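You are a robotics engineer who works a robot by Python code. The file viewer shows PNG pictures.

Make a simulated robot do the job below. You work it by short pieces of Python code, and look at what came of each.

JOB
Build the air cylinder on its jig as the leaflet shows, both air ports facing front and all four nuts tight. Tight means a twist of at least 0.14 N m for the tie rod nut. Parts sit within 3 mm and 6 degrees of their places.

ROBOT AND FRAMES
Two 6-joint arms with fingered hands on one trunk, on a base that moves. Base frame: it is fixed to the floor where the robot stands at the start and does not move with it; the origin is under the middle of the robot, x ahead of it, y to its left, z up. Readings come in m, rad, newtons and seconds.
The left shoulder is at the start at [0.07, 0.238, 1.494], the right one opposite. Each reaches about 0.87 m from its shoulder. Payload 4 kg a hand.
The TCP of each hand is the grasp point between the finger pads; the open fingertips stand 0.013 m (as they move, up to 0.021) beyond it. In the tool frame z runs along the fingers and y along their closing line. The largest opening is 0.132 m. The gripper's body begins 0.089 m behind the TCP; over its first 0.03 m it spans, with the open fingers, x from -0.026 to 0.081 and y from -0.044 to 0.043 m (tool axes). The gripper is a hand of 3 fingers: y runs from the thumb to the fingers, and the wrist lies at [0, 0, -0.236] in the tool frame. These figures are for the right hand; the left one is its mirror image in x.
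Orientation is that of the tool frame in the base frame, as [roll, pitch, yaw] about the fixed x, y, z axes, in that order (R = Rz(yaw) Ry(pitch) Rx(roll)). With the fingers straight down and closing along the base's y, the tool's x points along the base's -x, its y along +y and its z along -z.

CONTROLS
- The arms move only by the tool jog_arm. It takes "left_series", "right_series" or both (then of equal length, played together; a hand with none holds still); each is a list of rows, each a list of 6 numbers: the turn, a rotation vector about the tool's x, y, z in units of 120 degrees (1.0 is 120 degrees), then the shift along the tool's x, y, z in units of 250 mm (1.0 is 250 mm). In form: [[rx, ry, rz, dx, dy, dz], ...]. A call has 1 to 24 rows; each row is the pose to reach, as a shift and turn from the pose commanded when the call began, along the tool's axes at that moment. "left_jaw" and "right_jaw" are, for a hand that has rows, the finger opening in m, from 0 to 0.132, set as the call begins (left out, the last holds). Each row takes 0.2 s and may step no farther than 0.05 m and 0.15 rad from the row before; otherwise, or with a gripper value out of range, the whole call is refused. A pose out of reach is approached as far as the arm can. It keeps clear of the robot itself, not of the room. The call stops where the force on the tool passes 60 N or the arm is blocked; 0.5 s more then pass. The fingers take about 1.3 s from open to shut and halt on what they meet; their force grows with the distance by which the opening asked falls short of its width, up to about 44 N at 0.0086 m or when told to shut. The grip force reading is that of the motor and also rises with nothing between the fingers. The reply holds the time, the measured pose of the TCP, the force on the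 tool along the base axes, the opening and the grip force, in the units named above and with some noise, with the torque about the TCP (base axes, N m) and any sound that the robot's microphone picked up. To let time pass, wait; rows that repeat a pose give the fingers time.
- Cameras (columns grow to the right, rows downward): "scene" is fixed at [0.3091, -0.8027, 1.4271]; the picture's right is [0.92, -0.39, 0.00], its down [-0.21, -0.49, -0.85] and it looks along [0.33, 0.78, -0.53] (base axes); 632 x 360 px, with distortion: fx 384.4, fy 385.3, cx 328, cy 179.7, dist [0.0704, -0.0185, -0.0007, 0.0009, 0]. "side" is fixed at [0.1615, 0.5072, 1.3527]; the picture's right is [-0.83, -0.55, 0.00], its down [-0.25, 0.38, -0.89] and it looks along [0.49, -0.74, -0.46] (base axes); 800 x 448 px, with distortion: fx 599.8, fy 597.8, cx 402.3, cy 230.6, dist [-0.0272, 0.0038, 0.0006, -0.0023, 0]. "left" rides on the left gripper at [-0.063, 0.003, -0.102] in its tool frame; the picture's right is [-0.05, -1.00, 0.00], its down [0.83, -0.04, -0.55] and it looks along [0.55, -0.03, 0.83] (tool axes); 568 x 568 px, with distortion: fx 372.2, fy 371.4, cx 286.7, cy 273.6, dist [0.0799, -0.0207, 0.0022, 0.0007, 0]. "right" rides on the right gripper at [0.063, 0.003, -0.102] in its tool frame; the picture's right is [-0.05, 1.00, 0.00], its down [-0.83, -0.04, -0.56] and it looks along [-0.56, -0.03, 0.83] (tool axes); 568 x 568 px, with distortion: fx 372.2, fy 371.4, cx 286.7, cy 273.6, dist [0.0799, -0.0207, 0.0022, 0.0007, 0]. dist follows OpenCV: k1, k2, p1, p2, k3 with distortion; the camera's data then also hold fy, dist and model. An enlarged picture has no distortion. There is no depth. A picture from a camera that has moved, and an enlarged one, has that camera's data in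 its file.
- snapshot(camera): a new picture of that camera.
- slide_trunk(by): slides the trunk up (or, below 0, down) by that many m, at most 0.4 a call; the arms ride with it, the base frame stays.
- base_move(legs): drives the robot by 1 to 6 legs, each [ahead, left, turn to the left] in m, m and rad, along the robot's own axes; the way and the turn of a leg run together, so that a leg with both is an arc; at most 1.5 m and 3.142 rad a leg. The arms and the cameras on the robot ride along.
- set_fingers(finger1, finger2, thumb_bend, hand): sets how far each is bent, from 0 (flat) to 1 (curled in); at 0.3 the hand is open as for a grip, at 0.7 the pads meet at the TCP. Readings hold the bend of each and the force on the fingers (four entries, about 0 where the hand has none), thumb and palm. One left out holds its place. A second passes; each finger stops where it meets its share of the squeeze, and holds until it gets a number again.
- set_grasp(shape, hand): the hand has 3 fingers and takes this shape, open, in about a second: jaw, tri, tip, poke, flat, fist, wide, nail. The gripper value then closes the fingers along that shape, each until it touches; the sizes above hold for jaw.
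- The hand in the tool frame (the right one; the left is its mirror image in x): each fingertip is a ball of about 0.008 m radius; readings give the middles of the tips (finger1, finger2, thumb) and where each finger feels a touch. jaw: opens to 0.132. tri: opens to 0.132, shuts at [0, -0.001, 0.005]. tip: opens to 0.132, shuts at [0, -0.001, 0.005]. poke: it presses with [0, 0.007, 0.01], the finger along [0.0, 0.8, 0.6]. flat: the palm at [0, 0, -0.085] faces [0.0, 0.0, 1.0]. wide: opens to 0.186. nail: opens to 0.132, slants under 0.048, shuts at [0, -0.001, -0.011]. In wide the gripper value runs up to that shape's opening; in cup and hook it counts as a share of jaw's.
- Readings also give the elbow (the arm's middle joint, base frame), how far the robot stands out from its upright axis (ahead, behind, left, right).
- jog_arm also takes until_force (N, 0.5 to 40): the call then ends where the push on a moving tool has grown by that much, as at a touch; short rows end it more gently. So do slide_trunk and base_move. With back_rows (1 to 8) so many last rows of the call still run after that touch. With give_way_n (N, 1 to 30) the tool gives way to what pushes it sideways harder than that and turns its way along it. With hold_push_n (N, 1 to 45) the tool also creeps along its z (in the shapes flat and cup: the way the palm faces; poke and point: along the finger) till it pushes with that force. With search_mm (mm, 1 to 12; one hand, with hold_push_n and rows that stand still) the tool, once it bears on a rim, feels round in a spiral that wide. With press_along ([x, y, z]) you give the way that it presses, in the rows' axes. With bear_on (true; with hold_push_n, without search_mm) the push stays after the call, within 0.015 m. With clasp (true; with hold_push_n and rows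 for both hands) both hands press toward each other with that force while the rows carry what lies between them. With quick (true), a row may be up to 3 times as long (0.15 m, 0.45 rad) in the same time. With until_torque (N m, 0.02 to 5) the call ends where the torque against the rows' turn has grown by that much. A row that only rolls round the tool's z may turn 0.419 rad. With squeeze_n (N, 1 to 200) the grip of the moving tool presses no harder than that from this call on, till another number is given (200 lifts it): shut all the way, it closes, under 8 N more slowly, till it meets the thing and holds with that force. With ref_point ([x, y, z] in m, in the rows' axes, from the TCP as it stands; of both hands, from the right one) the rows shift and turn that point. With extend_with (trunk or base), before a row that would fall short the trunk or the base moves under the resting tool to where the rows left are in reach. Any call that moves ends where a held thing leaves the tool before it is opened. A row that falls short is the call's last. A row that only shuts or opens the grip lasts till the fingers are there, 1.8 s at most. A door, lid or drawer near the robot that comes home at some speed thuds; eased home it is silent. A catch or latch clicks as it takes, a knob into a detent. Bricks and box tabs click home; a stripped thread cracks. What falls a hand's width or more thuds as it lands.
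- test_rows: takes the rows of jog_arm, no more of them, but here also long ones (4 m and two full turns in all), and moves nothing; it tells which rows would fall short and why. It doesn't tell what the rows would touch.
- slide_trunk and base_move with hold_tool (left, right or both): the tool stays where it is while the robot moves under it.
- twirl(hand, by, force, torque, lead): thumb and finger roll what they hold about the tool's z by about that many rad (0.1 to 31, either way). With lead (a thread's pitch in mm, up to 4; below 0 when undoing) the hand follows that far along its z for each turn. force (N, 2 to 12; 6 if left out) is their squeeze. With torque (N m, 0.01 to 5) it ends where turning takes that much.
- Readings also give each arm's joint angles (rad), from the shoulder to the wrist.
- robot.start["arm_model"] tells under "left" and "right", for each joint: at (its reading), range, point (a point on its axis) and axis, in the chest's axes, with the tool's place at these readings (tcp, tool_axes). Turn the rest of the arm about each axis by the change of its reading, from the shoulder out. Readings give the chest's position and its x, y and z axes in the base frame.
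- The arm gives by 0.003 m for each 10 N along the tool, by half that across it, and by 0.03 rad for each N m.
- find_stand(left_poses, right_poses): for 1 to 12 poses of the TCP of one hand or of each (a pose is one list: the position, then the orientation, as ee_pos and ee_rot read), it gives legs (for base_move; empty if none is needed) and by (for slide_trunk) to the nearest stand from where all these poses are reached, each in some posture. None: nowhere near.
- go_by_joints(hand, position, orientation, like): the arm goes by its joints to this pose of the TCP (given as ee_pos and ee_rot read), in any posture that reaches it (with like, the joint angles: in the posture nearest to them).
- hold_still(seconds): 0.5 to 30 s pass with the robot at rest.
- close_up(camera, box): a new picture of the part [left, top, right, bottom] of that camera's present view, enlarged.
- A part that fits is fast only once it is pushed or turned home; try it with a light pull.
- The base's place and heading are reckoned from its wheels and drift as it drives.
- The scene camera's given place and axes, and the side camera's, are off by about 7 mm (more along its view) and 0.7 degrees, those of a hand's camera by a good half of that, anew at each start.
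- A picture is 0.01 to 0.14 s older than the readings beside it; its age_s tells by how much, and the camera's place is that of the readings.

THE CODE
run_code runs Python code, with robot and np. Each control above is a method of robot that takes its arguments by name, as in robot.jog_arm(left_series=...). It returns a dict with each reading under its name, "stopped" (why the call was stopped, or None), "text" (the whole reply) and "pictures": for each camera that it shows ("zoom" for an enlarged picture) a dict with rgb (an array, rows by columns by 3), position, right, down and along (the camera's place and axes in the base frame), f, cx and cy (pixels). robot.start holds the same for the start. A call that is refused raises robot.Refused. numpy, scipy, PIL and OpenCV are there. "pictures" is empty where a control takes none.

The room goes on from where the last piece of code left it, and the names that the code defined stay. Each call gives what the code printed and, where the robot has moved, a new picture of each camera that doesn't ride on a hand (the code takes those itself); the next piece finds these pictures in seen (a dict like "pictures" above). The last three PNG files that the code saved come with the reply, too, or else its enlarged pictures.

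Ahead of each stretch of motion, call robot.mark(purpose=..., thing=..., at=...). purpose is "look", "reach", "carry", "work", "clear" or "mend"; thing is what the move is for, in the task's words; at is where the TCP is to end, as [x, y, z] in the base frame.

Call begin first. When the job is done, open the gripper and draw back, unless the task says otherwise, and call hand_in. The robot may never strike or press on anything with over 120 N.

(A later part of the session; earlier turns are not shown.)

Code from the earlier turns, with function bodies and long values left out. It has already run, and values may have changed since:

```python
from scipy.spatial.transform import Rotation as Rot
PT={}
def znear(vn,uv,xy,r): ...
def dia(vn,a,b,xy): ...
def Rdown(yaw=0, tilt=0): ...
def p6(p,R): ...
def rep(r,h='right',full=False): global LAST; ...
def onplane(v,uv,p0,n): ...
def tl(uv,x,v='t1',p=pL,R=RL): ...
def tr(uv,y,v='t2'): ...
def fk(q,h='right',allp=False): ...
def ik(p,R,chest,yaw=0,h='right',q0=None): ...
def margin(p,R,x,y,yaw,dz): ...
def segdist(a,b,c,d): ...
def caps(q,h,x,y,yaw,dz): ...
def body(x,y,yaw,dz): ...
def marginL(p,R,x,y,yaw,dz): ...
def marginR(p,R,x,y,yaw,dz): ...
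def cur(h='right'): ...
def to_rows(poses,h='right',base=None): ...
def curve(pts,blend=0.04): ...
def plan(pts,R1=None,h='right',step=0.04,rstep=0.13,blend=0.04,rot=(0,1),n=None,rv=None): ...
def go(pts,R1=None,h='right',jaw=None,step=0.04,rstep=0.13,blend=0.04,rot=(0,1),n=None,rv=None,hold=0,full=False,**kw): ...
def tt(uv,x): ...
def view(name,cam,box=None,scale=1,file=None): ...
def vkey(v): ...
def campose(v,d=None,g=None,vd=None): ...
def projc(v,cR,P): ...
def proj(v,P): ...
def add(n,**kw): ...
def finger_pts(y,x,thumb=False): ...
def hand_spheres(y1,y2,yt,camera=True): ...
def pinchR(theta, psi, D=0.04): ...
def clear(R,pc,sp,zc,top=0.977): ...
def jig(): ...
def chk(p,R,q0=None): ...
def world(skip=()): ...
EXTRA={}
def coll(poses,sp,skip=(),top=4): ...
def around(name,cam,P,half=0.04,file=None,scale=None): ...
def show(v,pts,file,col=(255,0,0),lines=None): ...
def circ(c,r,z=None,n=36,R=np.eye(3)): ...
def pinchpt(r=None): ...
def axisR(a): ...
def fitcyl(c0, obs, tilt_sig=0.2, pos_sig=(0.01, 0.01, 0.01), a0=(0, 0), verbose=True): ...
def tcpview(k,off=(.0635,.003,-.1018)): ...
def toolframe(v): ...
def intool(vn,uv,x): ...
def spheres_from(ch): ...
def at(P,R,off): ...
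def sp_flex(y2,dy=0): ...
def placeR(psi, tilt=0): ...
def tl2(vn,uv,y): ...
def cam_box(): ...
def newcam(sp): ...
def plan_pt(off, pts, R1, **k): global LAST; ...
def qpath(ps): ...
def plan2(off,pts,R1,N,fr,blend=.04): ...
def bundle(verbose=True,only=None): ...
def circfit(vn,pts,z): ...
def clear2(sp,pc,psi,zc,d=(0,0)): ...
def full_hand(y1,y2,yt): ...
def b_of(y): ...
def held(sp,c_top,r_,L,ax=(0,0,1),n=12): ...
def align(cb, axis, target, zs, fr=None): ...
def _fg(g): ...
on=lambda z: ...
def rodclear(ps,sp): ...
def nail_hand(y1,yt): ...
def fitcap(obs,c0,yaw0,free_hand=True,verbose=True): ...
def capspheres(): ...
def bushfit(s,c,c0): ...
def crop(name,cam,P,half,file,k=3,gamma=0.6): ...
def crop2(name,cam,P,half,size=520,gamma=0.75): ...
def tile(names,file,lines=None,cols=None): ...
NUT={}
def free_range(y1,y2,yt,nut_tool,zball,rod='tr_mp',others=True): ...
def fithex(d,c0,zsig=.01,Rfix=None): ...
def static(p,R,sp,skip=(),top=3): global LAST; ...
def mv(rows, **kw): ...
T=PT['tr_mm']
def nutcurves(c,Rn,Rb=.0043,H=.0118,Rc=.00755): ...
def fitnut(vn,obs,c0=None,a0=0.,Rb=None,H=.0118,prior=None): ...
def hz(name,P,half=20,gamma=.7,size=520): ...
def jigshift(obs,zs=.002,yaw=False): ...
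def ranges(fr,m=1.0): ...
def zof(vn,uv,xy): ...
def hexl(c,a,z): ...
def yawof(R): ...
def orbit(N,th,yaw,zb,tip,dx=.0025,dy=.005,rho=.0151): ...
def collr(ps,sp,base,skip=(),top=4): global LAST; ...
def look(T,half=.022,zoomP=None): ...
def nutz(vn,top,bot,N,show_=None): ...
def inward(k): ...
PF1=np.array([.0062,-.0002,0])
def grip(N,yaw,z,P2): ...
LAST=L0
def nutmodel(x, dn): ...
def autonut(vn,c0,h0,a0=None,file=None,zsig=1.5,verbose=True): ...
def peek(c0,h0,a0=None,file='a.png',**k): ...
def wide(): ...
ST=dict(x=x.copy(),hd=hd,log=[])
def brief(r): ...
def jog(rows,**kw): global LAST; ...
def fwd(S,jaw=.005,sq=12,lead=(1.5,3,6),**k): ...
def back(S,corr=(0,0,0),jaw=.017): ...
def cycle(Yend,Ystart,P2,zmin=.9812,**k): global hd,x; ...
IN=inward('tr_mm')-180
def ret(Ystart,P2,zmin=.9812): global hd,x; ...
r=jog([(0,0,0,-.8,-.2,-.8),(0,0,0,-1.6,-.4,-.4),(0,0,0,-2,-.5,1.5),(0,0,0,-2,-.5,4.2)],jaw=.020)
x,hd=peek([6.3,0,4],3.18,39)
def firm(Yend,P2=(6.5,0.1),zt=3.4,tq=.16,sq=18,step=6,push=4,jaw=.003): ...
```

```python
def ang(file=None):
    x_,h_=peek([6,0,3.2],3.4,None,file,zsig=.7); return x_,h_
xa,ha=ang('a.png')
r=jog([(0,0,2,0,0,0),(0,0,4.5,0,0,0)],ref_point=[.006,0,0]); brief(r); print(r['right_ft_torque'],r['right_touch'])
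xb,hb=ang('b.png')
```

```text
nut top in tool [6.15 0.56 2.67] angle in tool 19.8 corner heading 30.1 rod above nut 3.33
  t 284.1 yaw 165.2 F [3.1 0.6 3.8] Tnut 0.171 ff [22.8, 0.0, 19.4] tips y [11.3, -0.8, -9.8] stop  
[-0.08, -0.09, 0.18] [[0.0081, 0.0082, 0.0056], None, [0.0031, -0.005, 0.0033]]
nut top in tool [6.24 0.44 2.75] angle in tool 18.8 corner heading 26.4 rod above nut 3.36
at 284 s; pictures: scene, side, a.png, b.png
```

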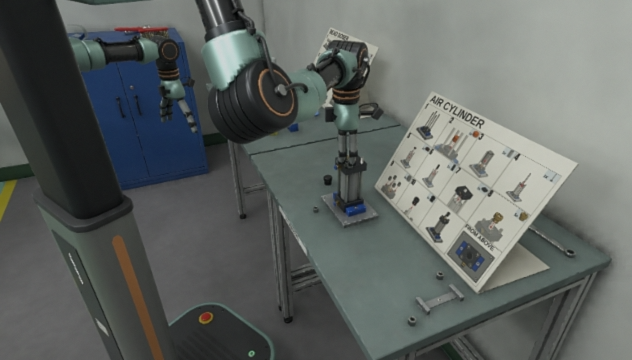

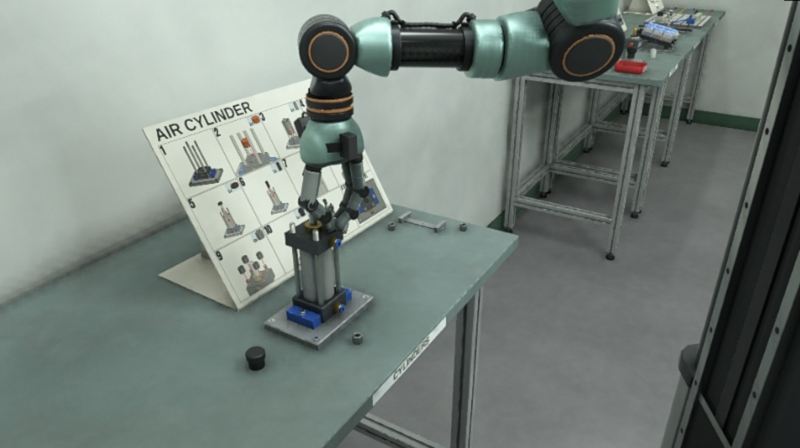

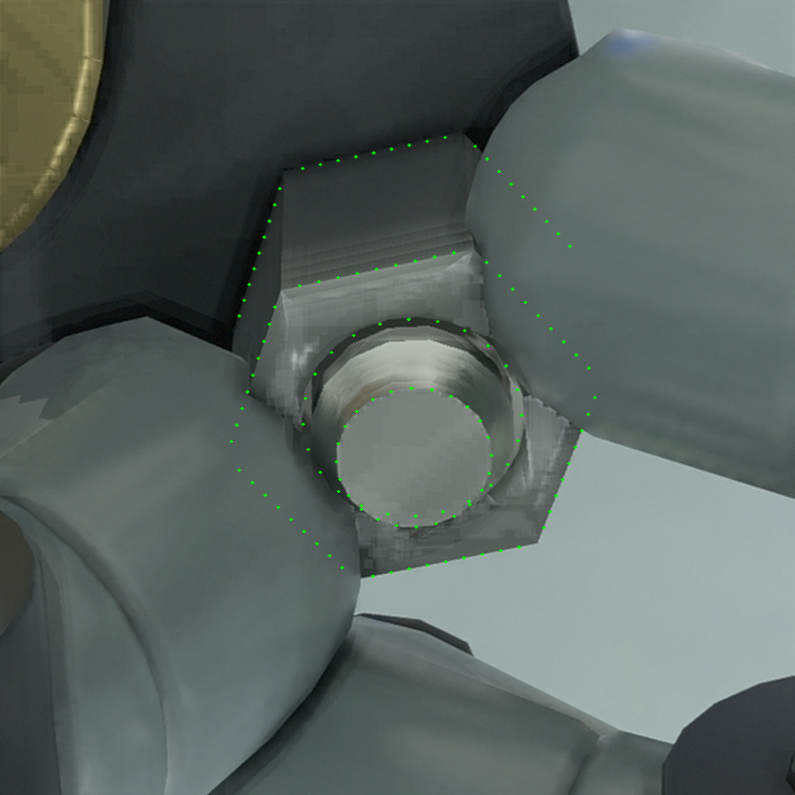

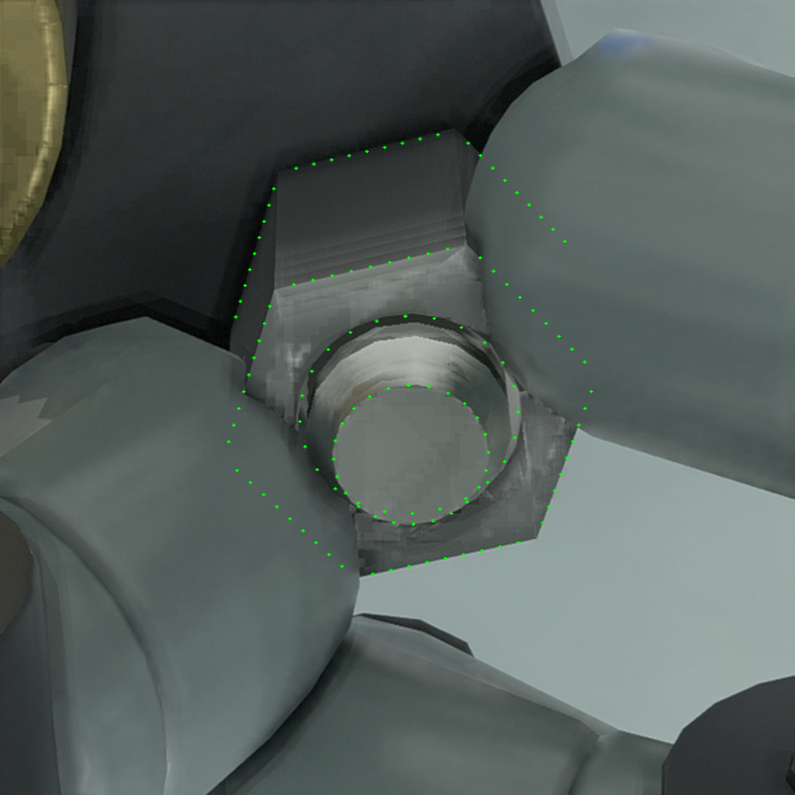

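```python
def ret2(Ystart,up=3.2,net=2.4,c=(0,0),jaw=.018):
    y=np.degrees(yawof(cur()[1])); S=(Ystart-y)%360
    n=int(np.ceil((S-3)/22)); A=np.r_[0,0,3,np.linspace(3,S,n+1)[1:]]; f=A/S; c2=Rot.from_euler('z',-S,degrees=True).as_matrix()@np.r_[c,0]; U_=np.r_[up*.4,up*.8,np.interp(A[2:],[3,S*.8,S],[up,up,net])]
    r=jog([(0,0,-a_,c2[0]*k,c2[1]*k,-u_) for a_,k,u_ in zip(A,f,U_)],jaw=jaw,ref_point=ST['ref'],quick=True); brief(r)
ret2(IN+4)
x,hd=peek([6.3,0.3,4],3.36); print('ztcp',.9792+(x[2]-x[4])/1000)
```

```text
t 285.9 yaw -128.5 F [ 0.2  0.4 -0.9] Tnut 0.029 ff [0.0, 0.0, 0.0] tips y [16.6, 16.8, -17.3] stop  
nut top in tool [ 6.5  -0.72  3.4 ] angle in tool 23.0 corner heading 28.5 rod above nut 3.09
ztcp 0.9795091168683632
at 286 s; pictures: scene, side, a.png
```

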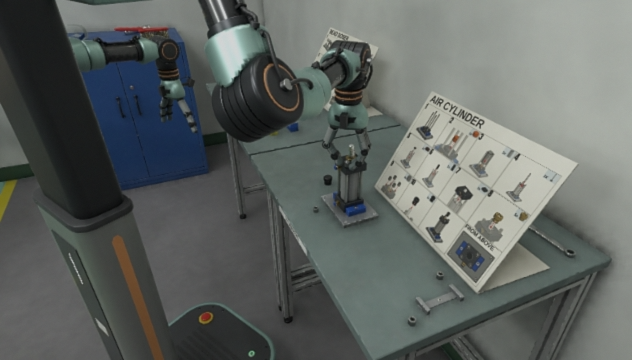

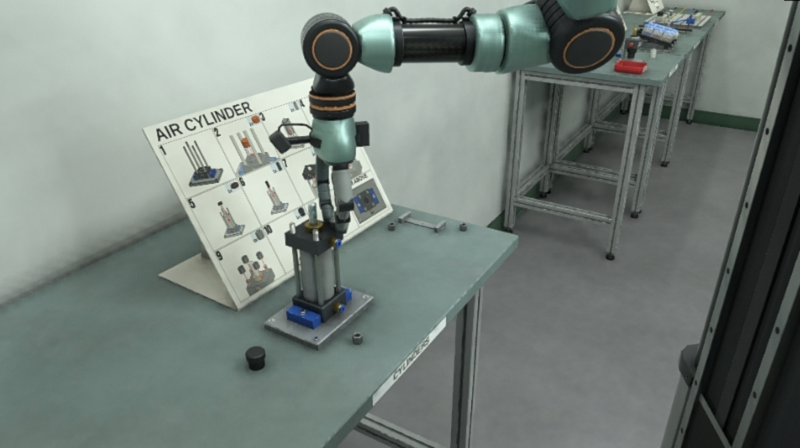

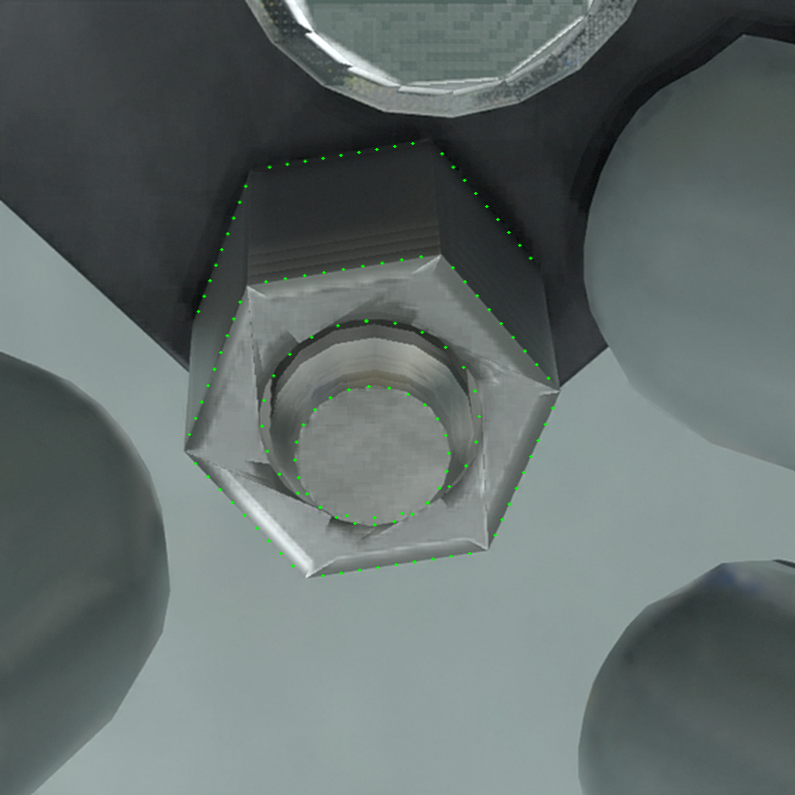

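```python
Tn=firm(IN-61,P2=(6.5,-.3),tq=.21); xb,hb=ang('b.png')
```

```text
t 290.8 yaw 166.3 F [-9.9  0.8  2.7] Tnut 0.017 ff [5.8, 0.0, 12.6] tips y [12.2, 4.0, -5.9] stop  
   T [-0.01, 0.0, 0.01] touch [[0.0128, 0.0073, 0.0064], None, [0.0047, -0.0042, 0.0033]] gf 9.2 tips [[0.012, 0.0122, 0.0048], [-0.0118, 0.004, 0.0031], [-0.0006, -0.0059, 0.0023]] [0.6474, -0.0682, 0.9783]
nut top in tool [ 8.   -2.74  2.6 ] angle in tool 29.0 corner heading 17.4 rod above nut -1.29
at 291 s; pictures: scene, side, b.png
```

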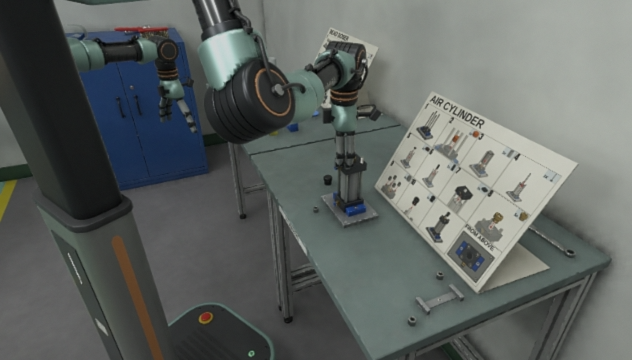

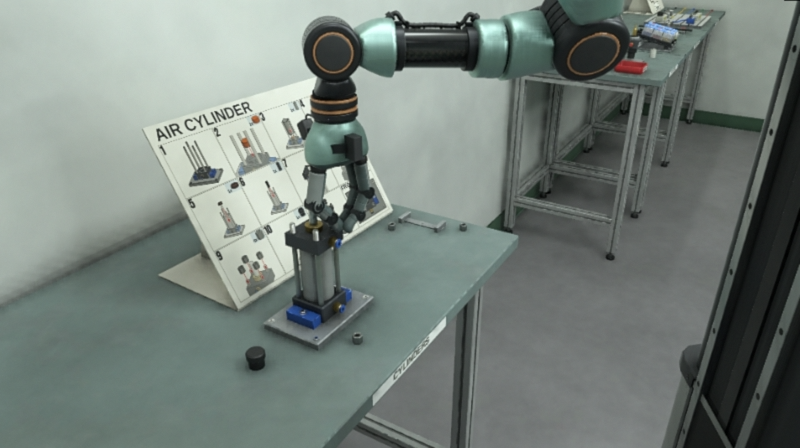

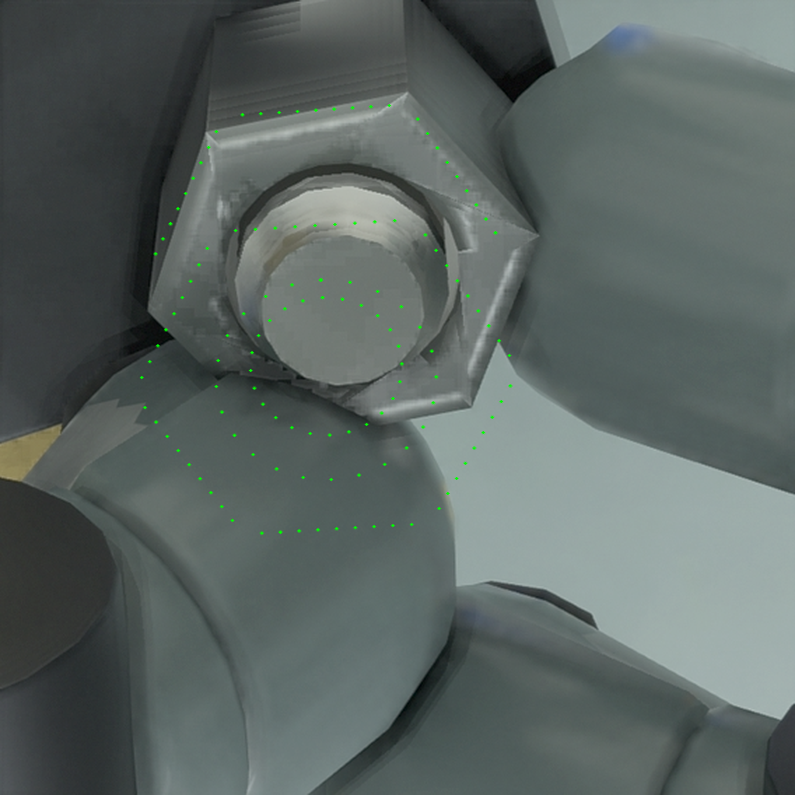

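```python
x,hd=peek([13,-2,2.5],3.3,None,'a.png')
wide()
```

```text
nut top in tool [12.81 -1.9   2.17] angle in tool 20.1 corner heading 26.3 rod above nut 3.6
at 291 s; pictures: a.png, b.png, c.png
```

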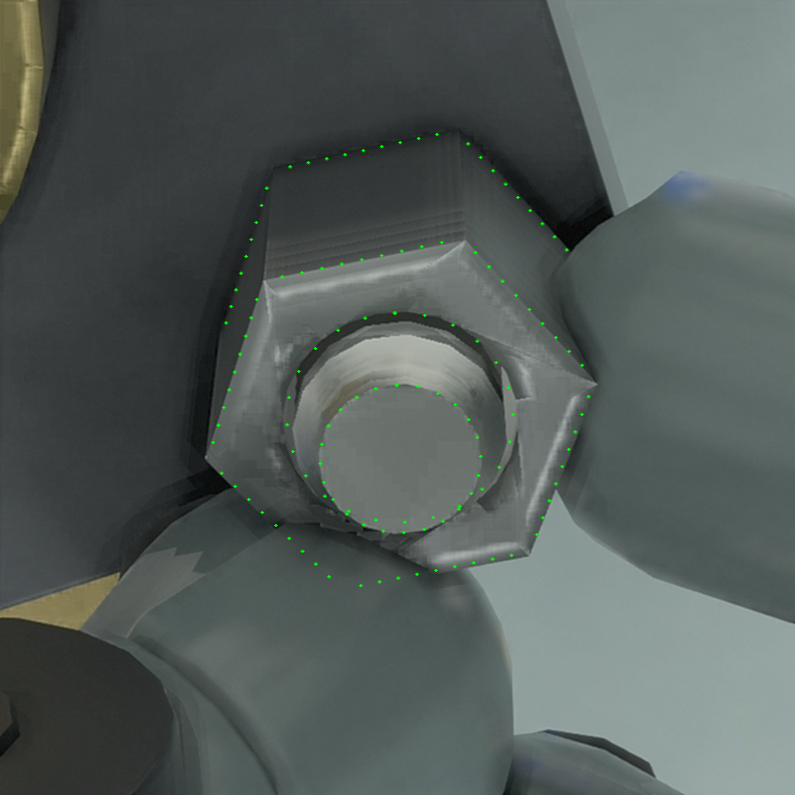

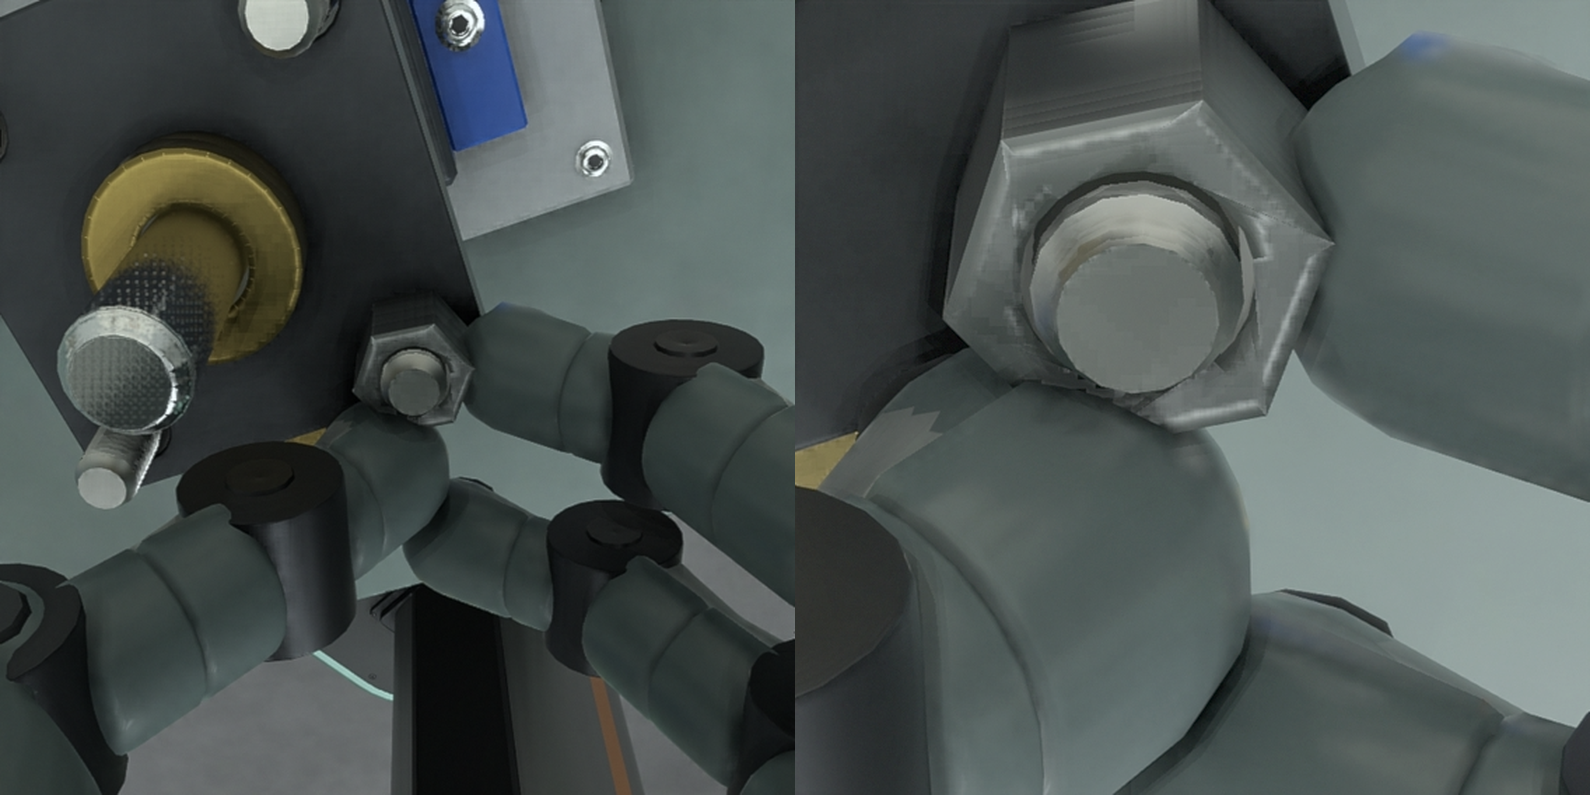

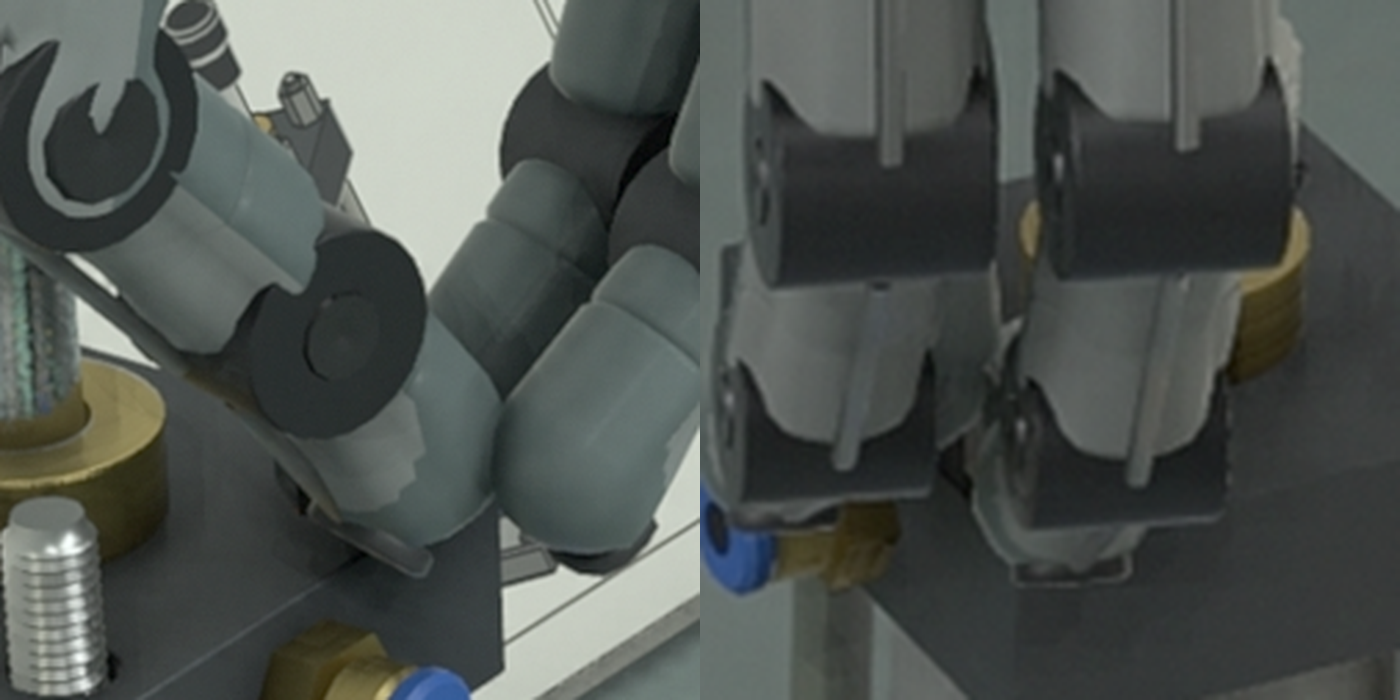

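```python
robot.mark(purpose='mend',thing='tie rod nut',at=grip(T,IN+14,.9800,PF1)[0].tolist())
def rows_world(seq):
    # seq: (turn about vertical cw deg, tilt about own x deg, shift in present tool axes mm)
    p,R=cur(); dn=R.T@[0,0,-1.]; out=[]
    for a_,t_,s_ in seq:
        Q=Rot.from_rotvec(dn*np.radians(a_))*Rot.from_euler('x',t_,degrees=True); out.append((*np.degrees(Q.as_rotvec()),*s_))
    return out
S=(IN+14-np.degrees(yawof(cur()[1])))%360; print(S)
seq=[(0,0,(0,0,-1.6)),(0,0,(0,0,-3.4)),(0,0,(0,0,-3.4)),(-S*.25,0,(0,0,-3.6)),(-S*.5,-1.5,(0,0,-3.6)),(-S*.75,-3.5,(0,0,-3.6)),(-S,-5,(0,0,-3.0))]
r=jog(rows_world(seq),jaw=.018,ref_point=[.0062,0,.005],quick=True); brief(r); print(r['right_ee_rot'])
x,hd=peek([6.3,0.3,4],3.3); print('ztcp',.9792+(x[2]-x[4])/1000)
crop2('s1','side',T-[0,0,.006],.03,size=700); crop2('c1','scene',T-[0,0,.006],.03,size=700); tile(['s1','c1'],'c.png')
```

```text
75.27345421904818
  t 292.7 yaw -118.1 F [-0.4 -0.9 -0.3] Tnut 0.01 ff [0.0, 0.0, 0.1] tips y [16.6, 16.9, -18.0] stop  
[3.054, 0.001, 1.081]
nut top in tool [6.9  0.12 2.83] angle in tool 36.2 corner heading 25.5 rod above nut 3.15
ztcp 0.9788765861132588
at 293 s; pictures: scene, side, a.png, c.png
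```

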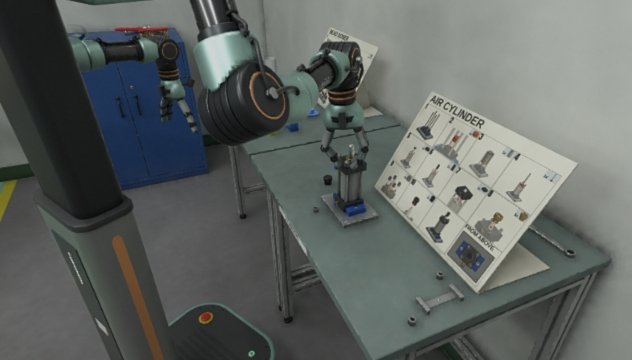

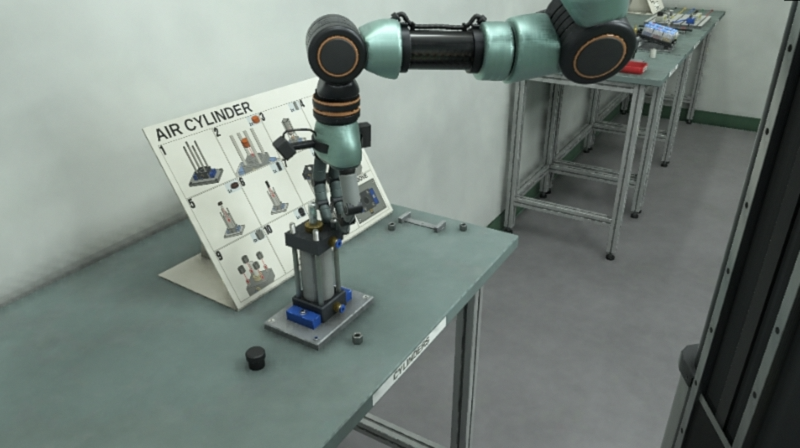

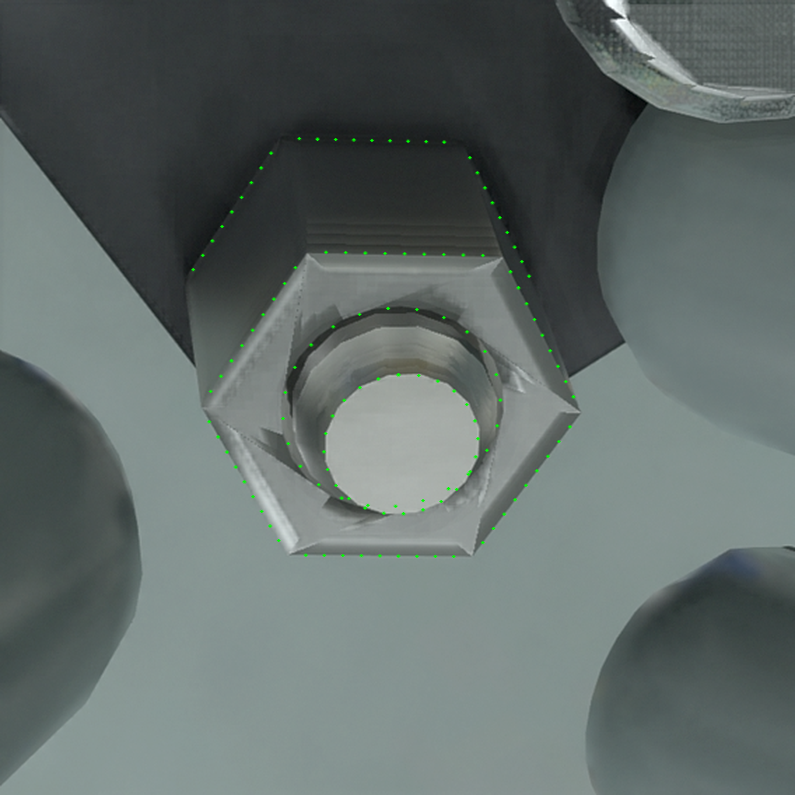

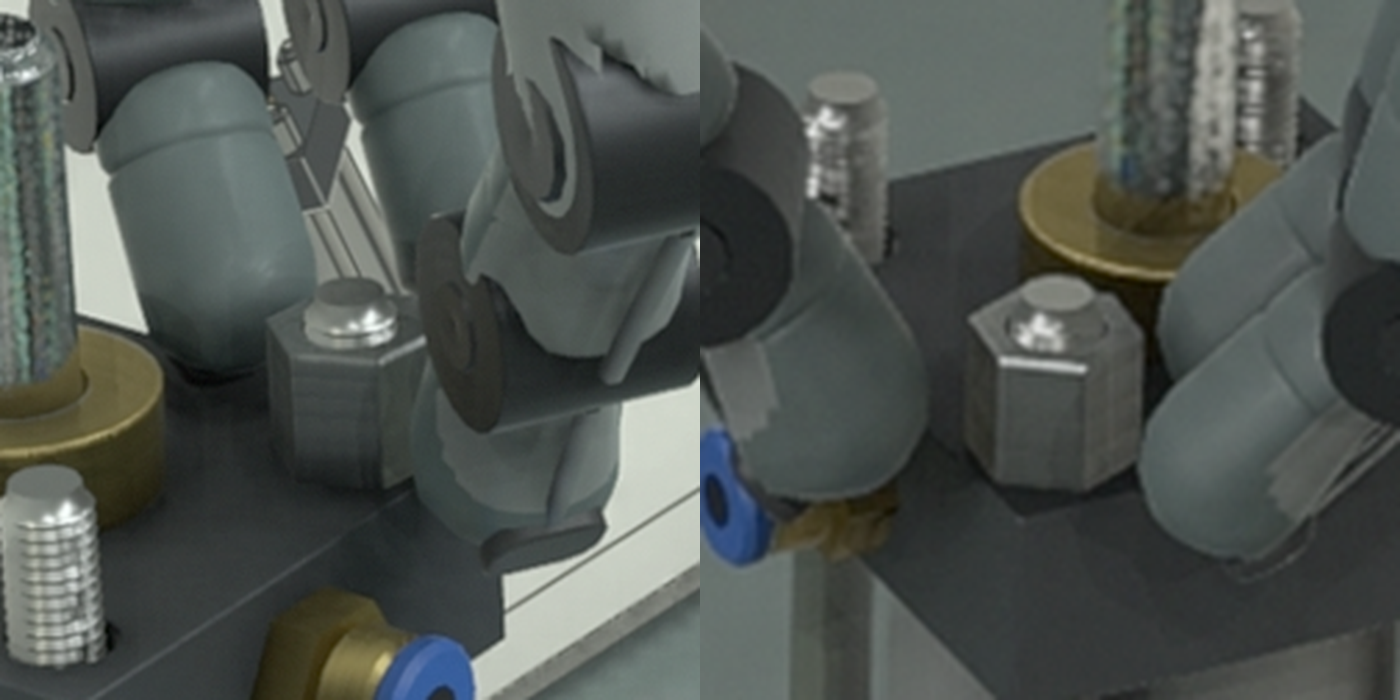

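```python
def tight(S,P2=(5.5,0.3),zt=2.3,tq=.21,sq=24,step=4,push=4,jaw=.001):
    ST['ref']=[P2[0]/1000,P2[1]/1000,.005]; c=(x[0]-P2[0],x[1]-P2[1],x[2]-zt)
    A=np.r_[0,np.linspace(0,S,int(np.ceil(S/step))+1)]
    r=jog(rows_world([(a_,0,c) for a_ in A]),jaw=jaw,ref_point=ST['ref'],squeeze_n=sq,until_torque=tq,hold_push_n=push)
    Tn=brief(r); print('   T',r['right_ft_torque'],'touch',r.get('right_touch'),'gf',r['right_grasp_force'],'tips',r['right_fingertips'],r['right_ee_pos']); return Tn
robot.mark(purpose='work',thing='tie rod nut',at=grip(T,IN-20,.9785,PF1)[0].tolist())
Tn=tight(40); x,hd=peek([5.6,0.3,2],3.3,None,'a.png',zsig=.7); wide()
```

```text
t 295.2 yaw -137.4 F [-0.2  2.1  2.5] Tnut 0.12 ff [26.3, 0.0, 24.7] tips y [12.1, -2.8, -9.0] stop stopped in row 8 (right hand): the torque grew by the amount asked; th 
   T [-0.03, -0.11, 0.13] touch [[0.0094, 0.0087, 0.0067], None, [0.0021, -0.005, 0.0049]] gf 24.0 tips [[0.0113, 0.0121, 0.0054], [-0.012, -0.0028, 0.0], [0.0001, -0.009, 0.0037]] [0.6541, -0.0717, 0.9781]
nut top in tool [5.93 2.03 2.41] angle in tool 20.8 corner heading 21.8 rod above nut 3.36
at 295 s; pictures: scene, side, a.png, b.png, c.png
```

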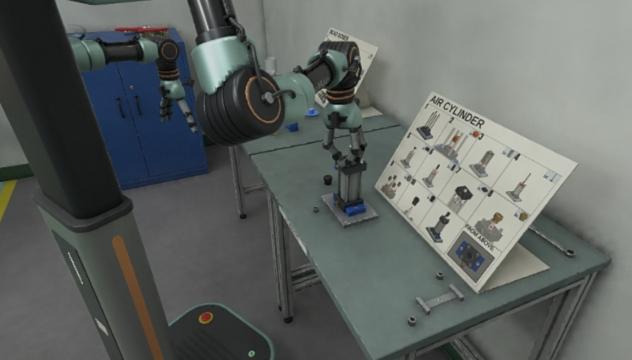

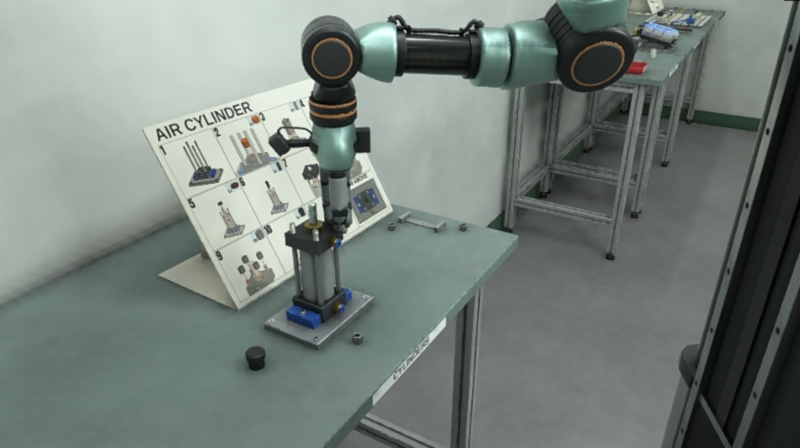

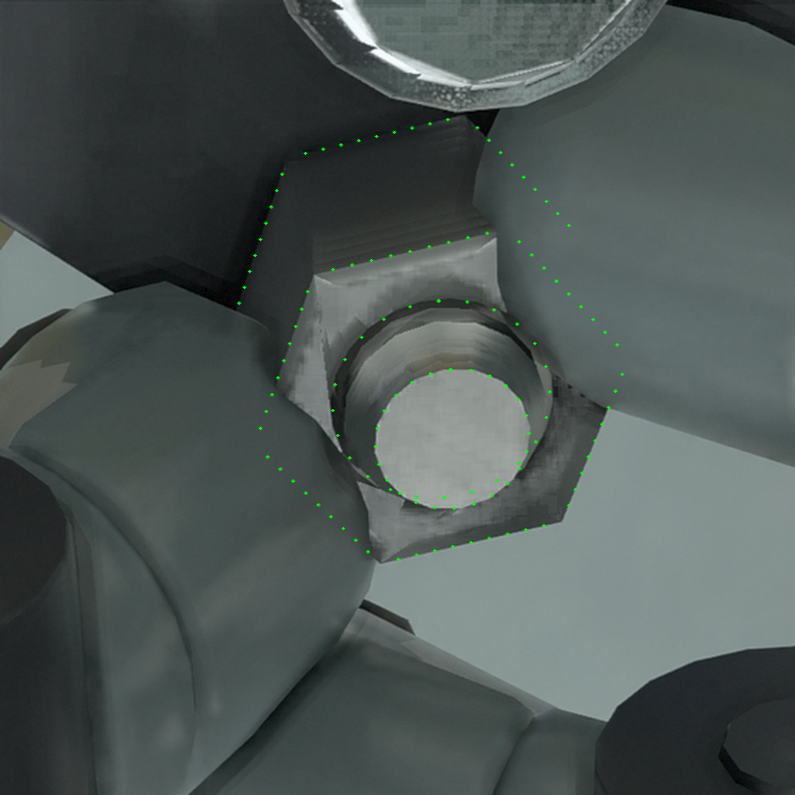

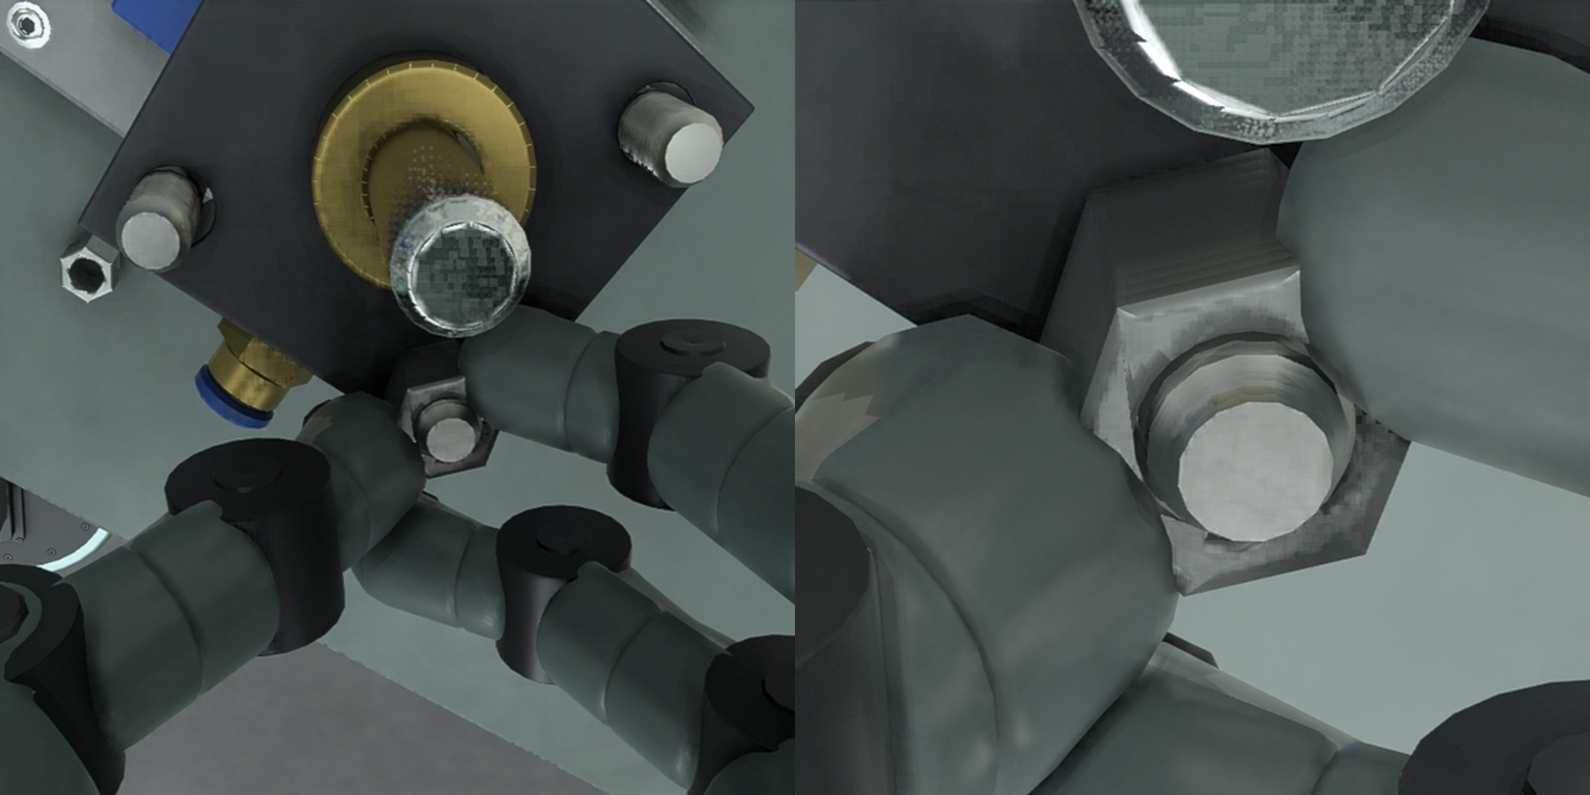

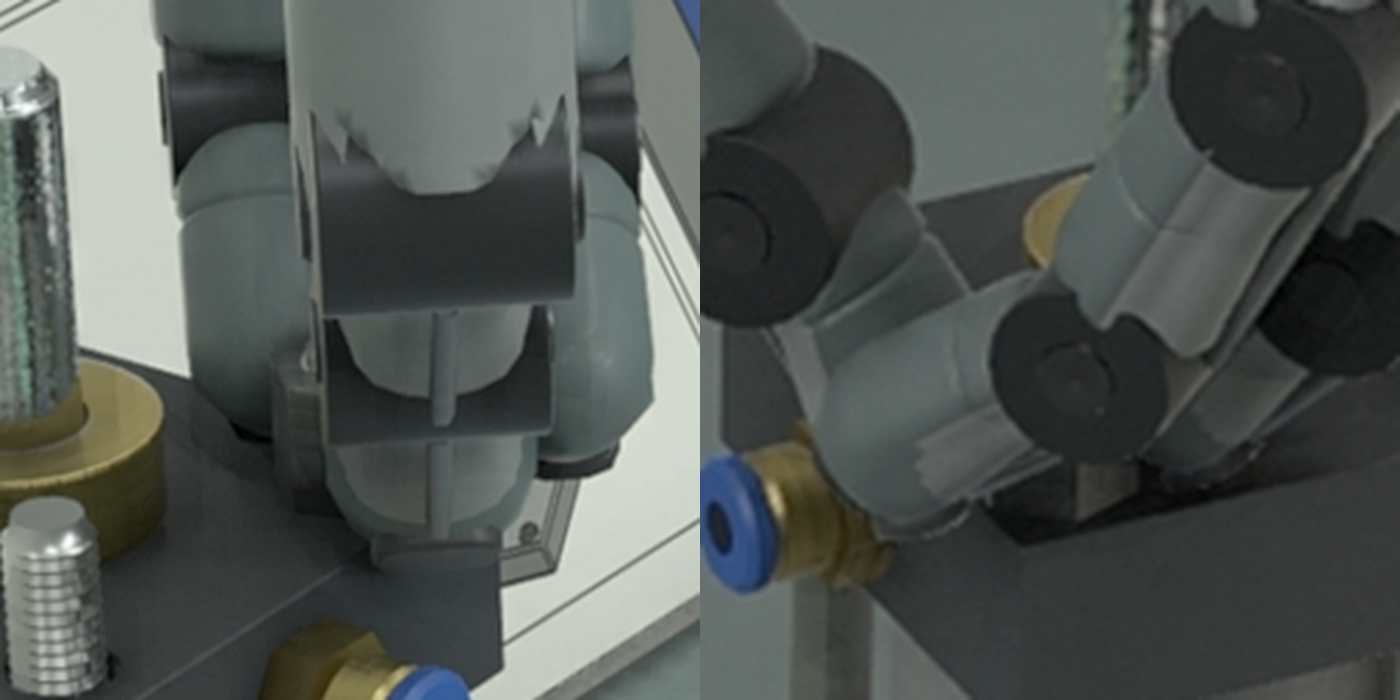

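```python
r=jog(rows_world([(a_,0,(0,0,0)) for a_ in (3.5,7)]),ref_point=[x[0]/1000,x[1]/1000,.005]); ST['ref']=[x[0]/1000,x[1]/1000,.005]; brief(r); print(r['right_ft_torque'],r['right_touch'])
x,hd=peek(x[:3],3.3,x[3],'a.png',zsig=.7)
```

```text
t 296.0 yaw -143.9 F [-2.5 -0.6  2.6] Tnut 0.42 ff [35.6, 0.0, 36.7] tips y [12.9, -2.8, -9.0] stop  
[-0.12, 0.08, 0.42] [[0.009, 0.0097, 0.0069], None, [0.0042, -0.008, 0.0088]]
nut top in tool [6.78 1.78 2.54] angle in tool 17.8 corner heading 18.3 rod above nut 3.39
at 296 s; pictures: scene, side, a.png
```

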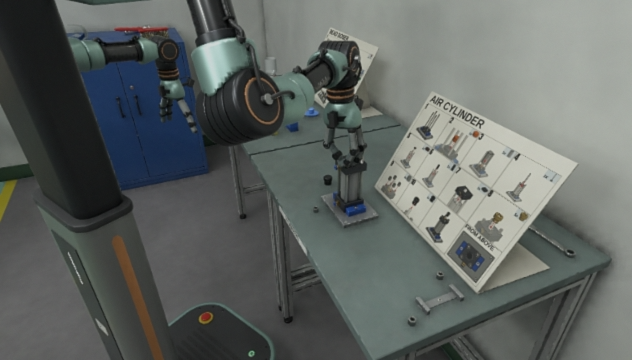

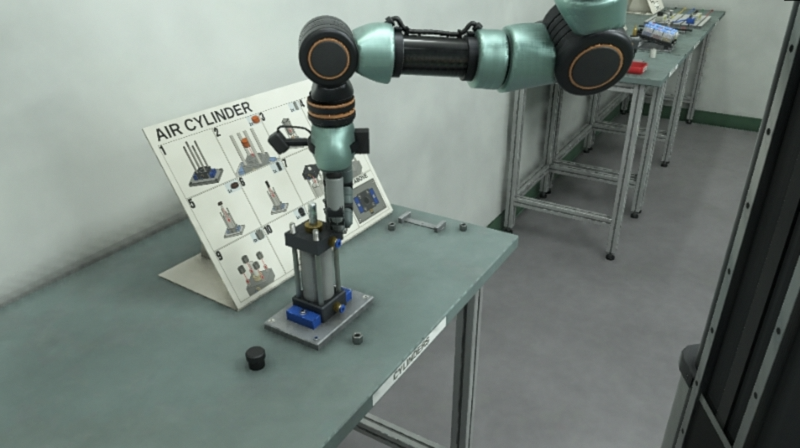

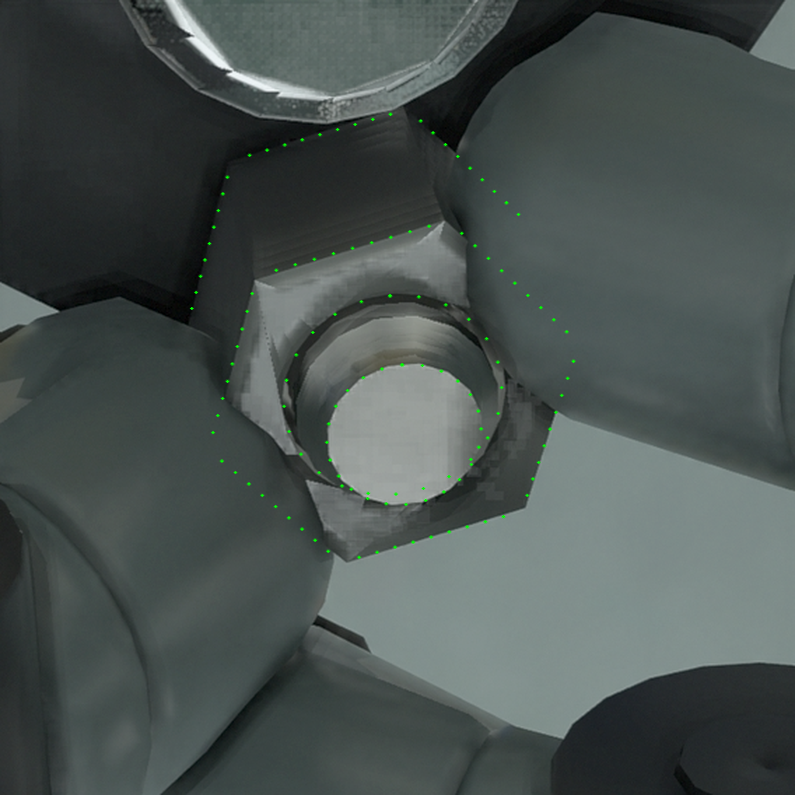

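```python
EXTRA['nut_mm']=(PT['tr_mm'][:2],.0075,.976)
def Rt(yaw,tilt=0): return Rdown(np.radians(yaw))@Rot.from_euler('x',tilt,degrees=True).as_matrix()
def plan_from(p0,R0,pts,R1,**k):
    global LAST
    L0=LAST; LAST=dict(LAST,right_ee_pos=p0,right_ee_rot=Rot.from_matrix(R0).as_euler('xyz'))
    try: return plan(pts,R1,**k)
    finally: LAST=L0
NC=NUT['C'][0]; RC=Rt(-77.5,-4); PN=np.array([0.0003,.0026,.0030])
p,R=cur(); Rb=Rot.from_euler('z',4,degrees=True).as_matrix()@R
pre=at(NC+[0,0,.016],RC,PN)
ps=[(p+[0,0,.0003],Rb),(p+[0,0,.004],Rb),(p+[0,0,.014],Rb)]
ps+=plan_from(ps[-1][0],Rb,[p+[0,-.004,.032],[0.675,-0.16,1.0],[0.735,-0.30,0.93],pre+[-.003,0,.03],pre],RC,step=.042,blend=.04,rot=(.08,.8))
sp=full_hand(18,18,19); coll(ps[2:],sp,top=6,skip=('nut_mm','tr_mm')); qpath(ps); print(len(ps),pre)
static(at(NC,RC,PN),RC,sp,skip=('nutC',),top=4)
print(robot.test_rows(right_series=to_rows(ps))['text'])
for q_ in ps: print(q_[0].round(3),round(np.degrees(yawof(q_[1]))))
```

```text
clearance [('capJ', (7.3, 'f1', 0)), ('port', (8.2, 'th', 0)), ('nutC', (10.5, 'f1', 14)), ('bushJ', (12.1, 'f1', 0)), ('tr_pm', (16.7, 'f1', 0)), ('prodJ', (17.1, 'f1', 0))]
q min [-0.7   0.47  0.    0.93  0.36 -1.68 -0.27  0.  ] max [-0.22  1.22  0.    2.1   1.16 -0.88  1.71  0.  ] max step [0.11 0.18 0.   0.16 0.13 0.17 0.28 0.  ]
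17 [ 0.7491 -0.3451  0.8495]
clearance [('holdB', (15.8, 'f2', 0)), ('leaflet', (19.0, 'f2', 0)), ('holdA', (37.0, 'th', 0)), ('nutD', (79.5, 'th', 0))]
every row is in reach
right fingertips at the last pose, as now bent (base frame): [[0.758, -0.331, 0.844], [0.747, -0.357, 0.848], [0.739, -0.347, 0.843]]
[ 0.652 -0.073  0.978] -140
[ 0.652 -0.073  0.982] -140
[ 0.652 -0.073  0.992] -140
[ 0.653 -0.079  1.002] -140
[ 0.659 -0.1    1.007] -138
[ 0.666 -0.128  1.004] -131
[ 0.675 -0.155  0.998] -124
[ 0.684 -0.181  0.989] -117
[ 0.694 -0.205  0.977] -110
[ 0.705 -0.23   0.965] -104
[ 0.715 -0.254  0.953] -97
[ 0.725 -0.278  0.941] -90
[ 0.734 -0.301  0.925] -83
[ 0.74  -0.321  0.906] -78
[ 0.745 -0.338  0.883] -78
[ 0.748 -0.344  0.861] -78
[ 0.749 -0.345  0.849] -78
at 296 s; pictures: scene, side
```

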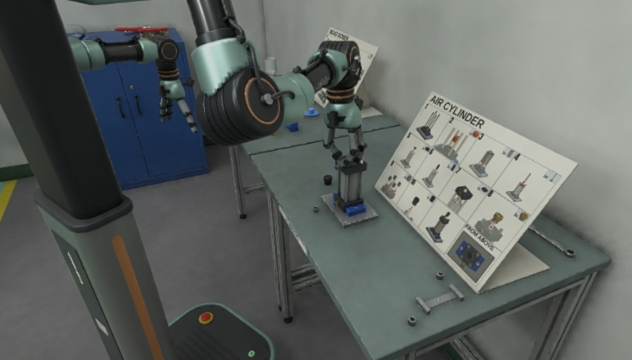

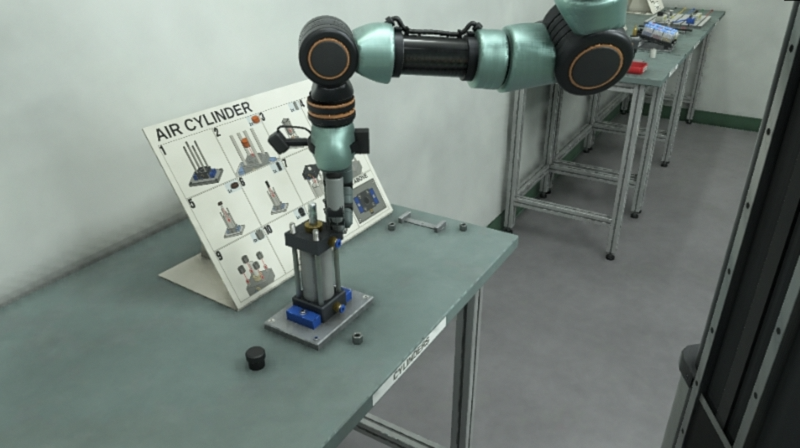

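```python
robot.mark(purpose='clear',thing='tie rod nut',at=(p+[0,0,.022]).tolist())
r=jog(rows_world([(-3,0,(0,0,0)),(-4,0,(0,0,-.5)),(-4,0,(0,0,-2.5)),(-4,0,(0,.5,-10)),(-4,0,(0,1.5,-22))]),jaw=.020,ref_point=ST['ref']); brief(r)
x,hd=peek([6.3,1,24],3.15,None,'a.png')
```

```text
t 297.4 yaw -140.5 F [-0.1 -0.7  0.3] Tnut 0.004 ff [0.0, 0.0, 0.0] tips y [17.8, 17.3, -19.7] stop  
nut top in tool [ 4.99 -0.28 26.14] angle in tool 17.8 corner heading 21.6 rod above nut 3.09
at 297 s; pictures: scene, side, a.png
```

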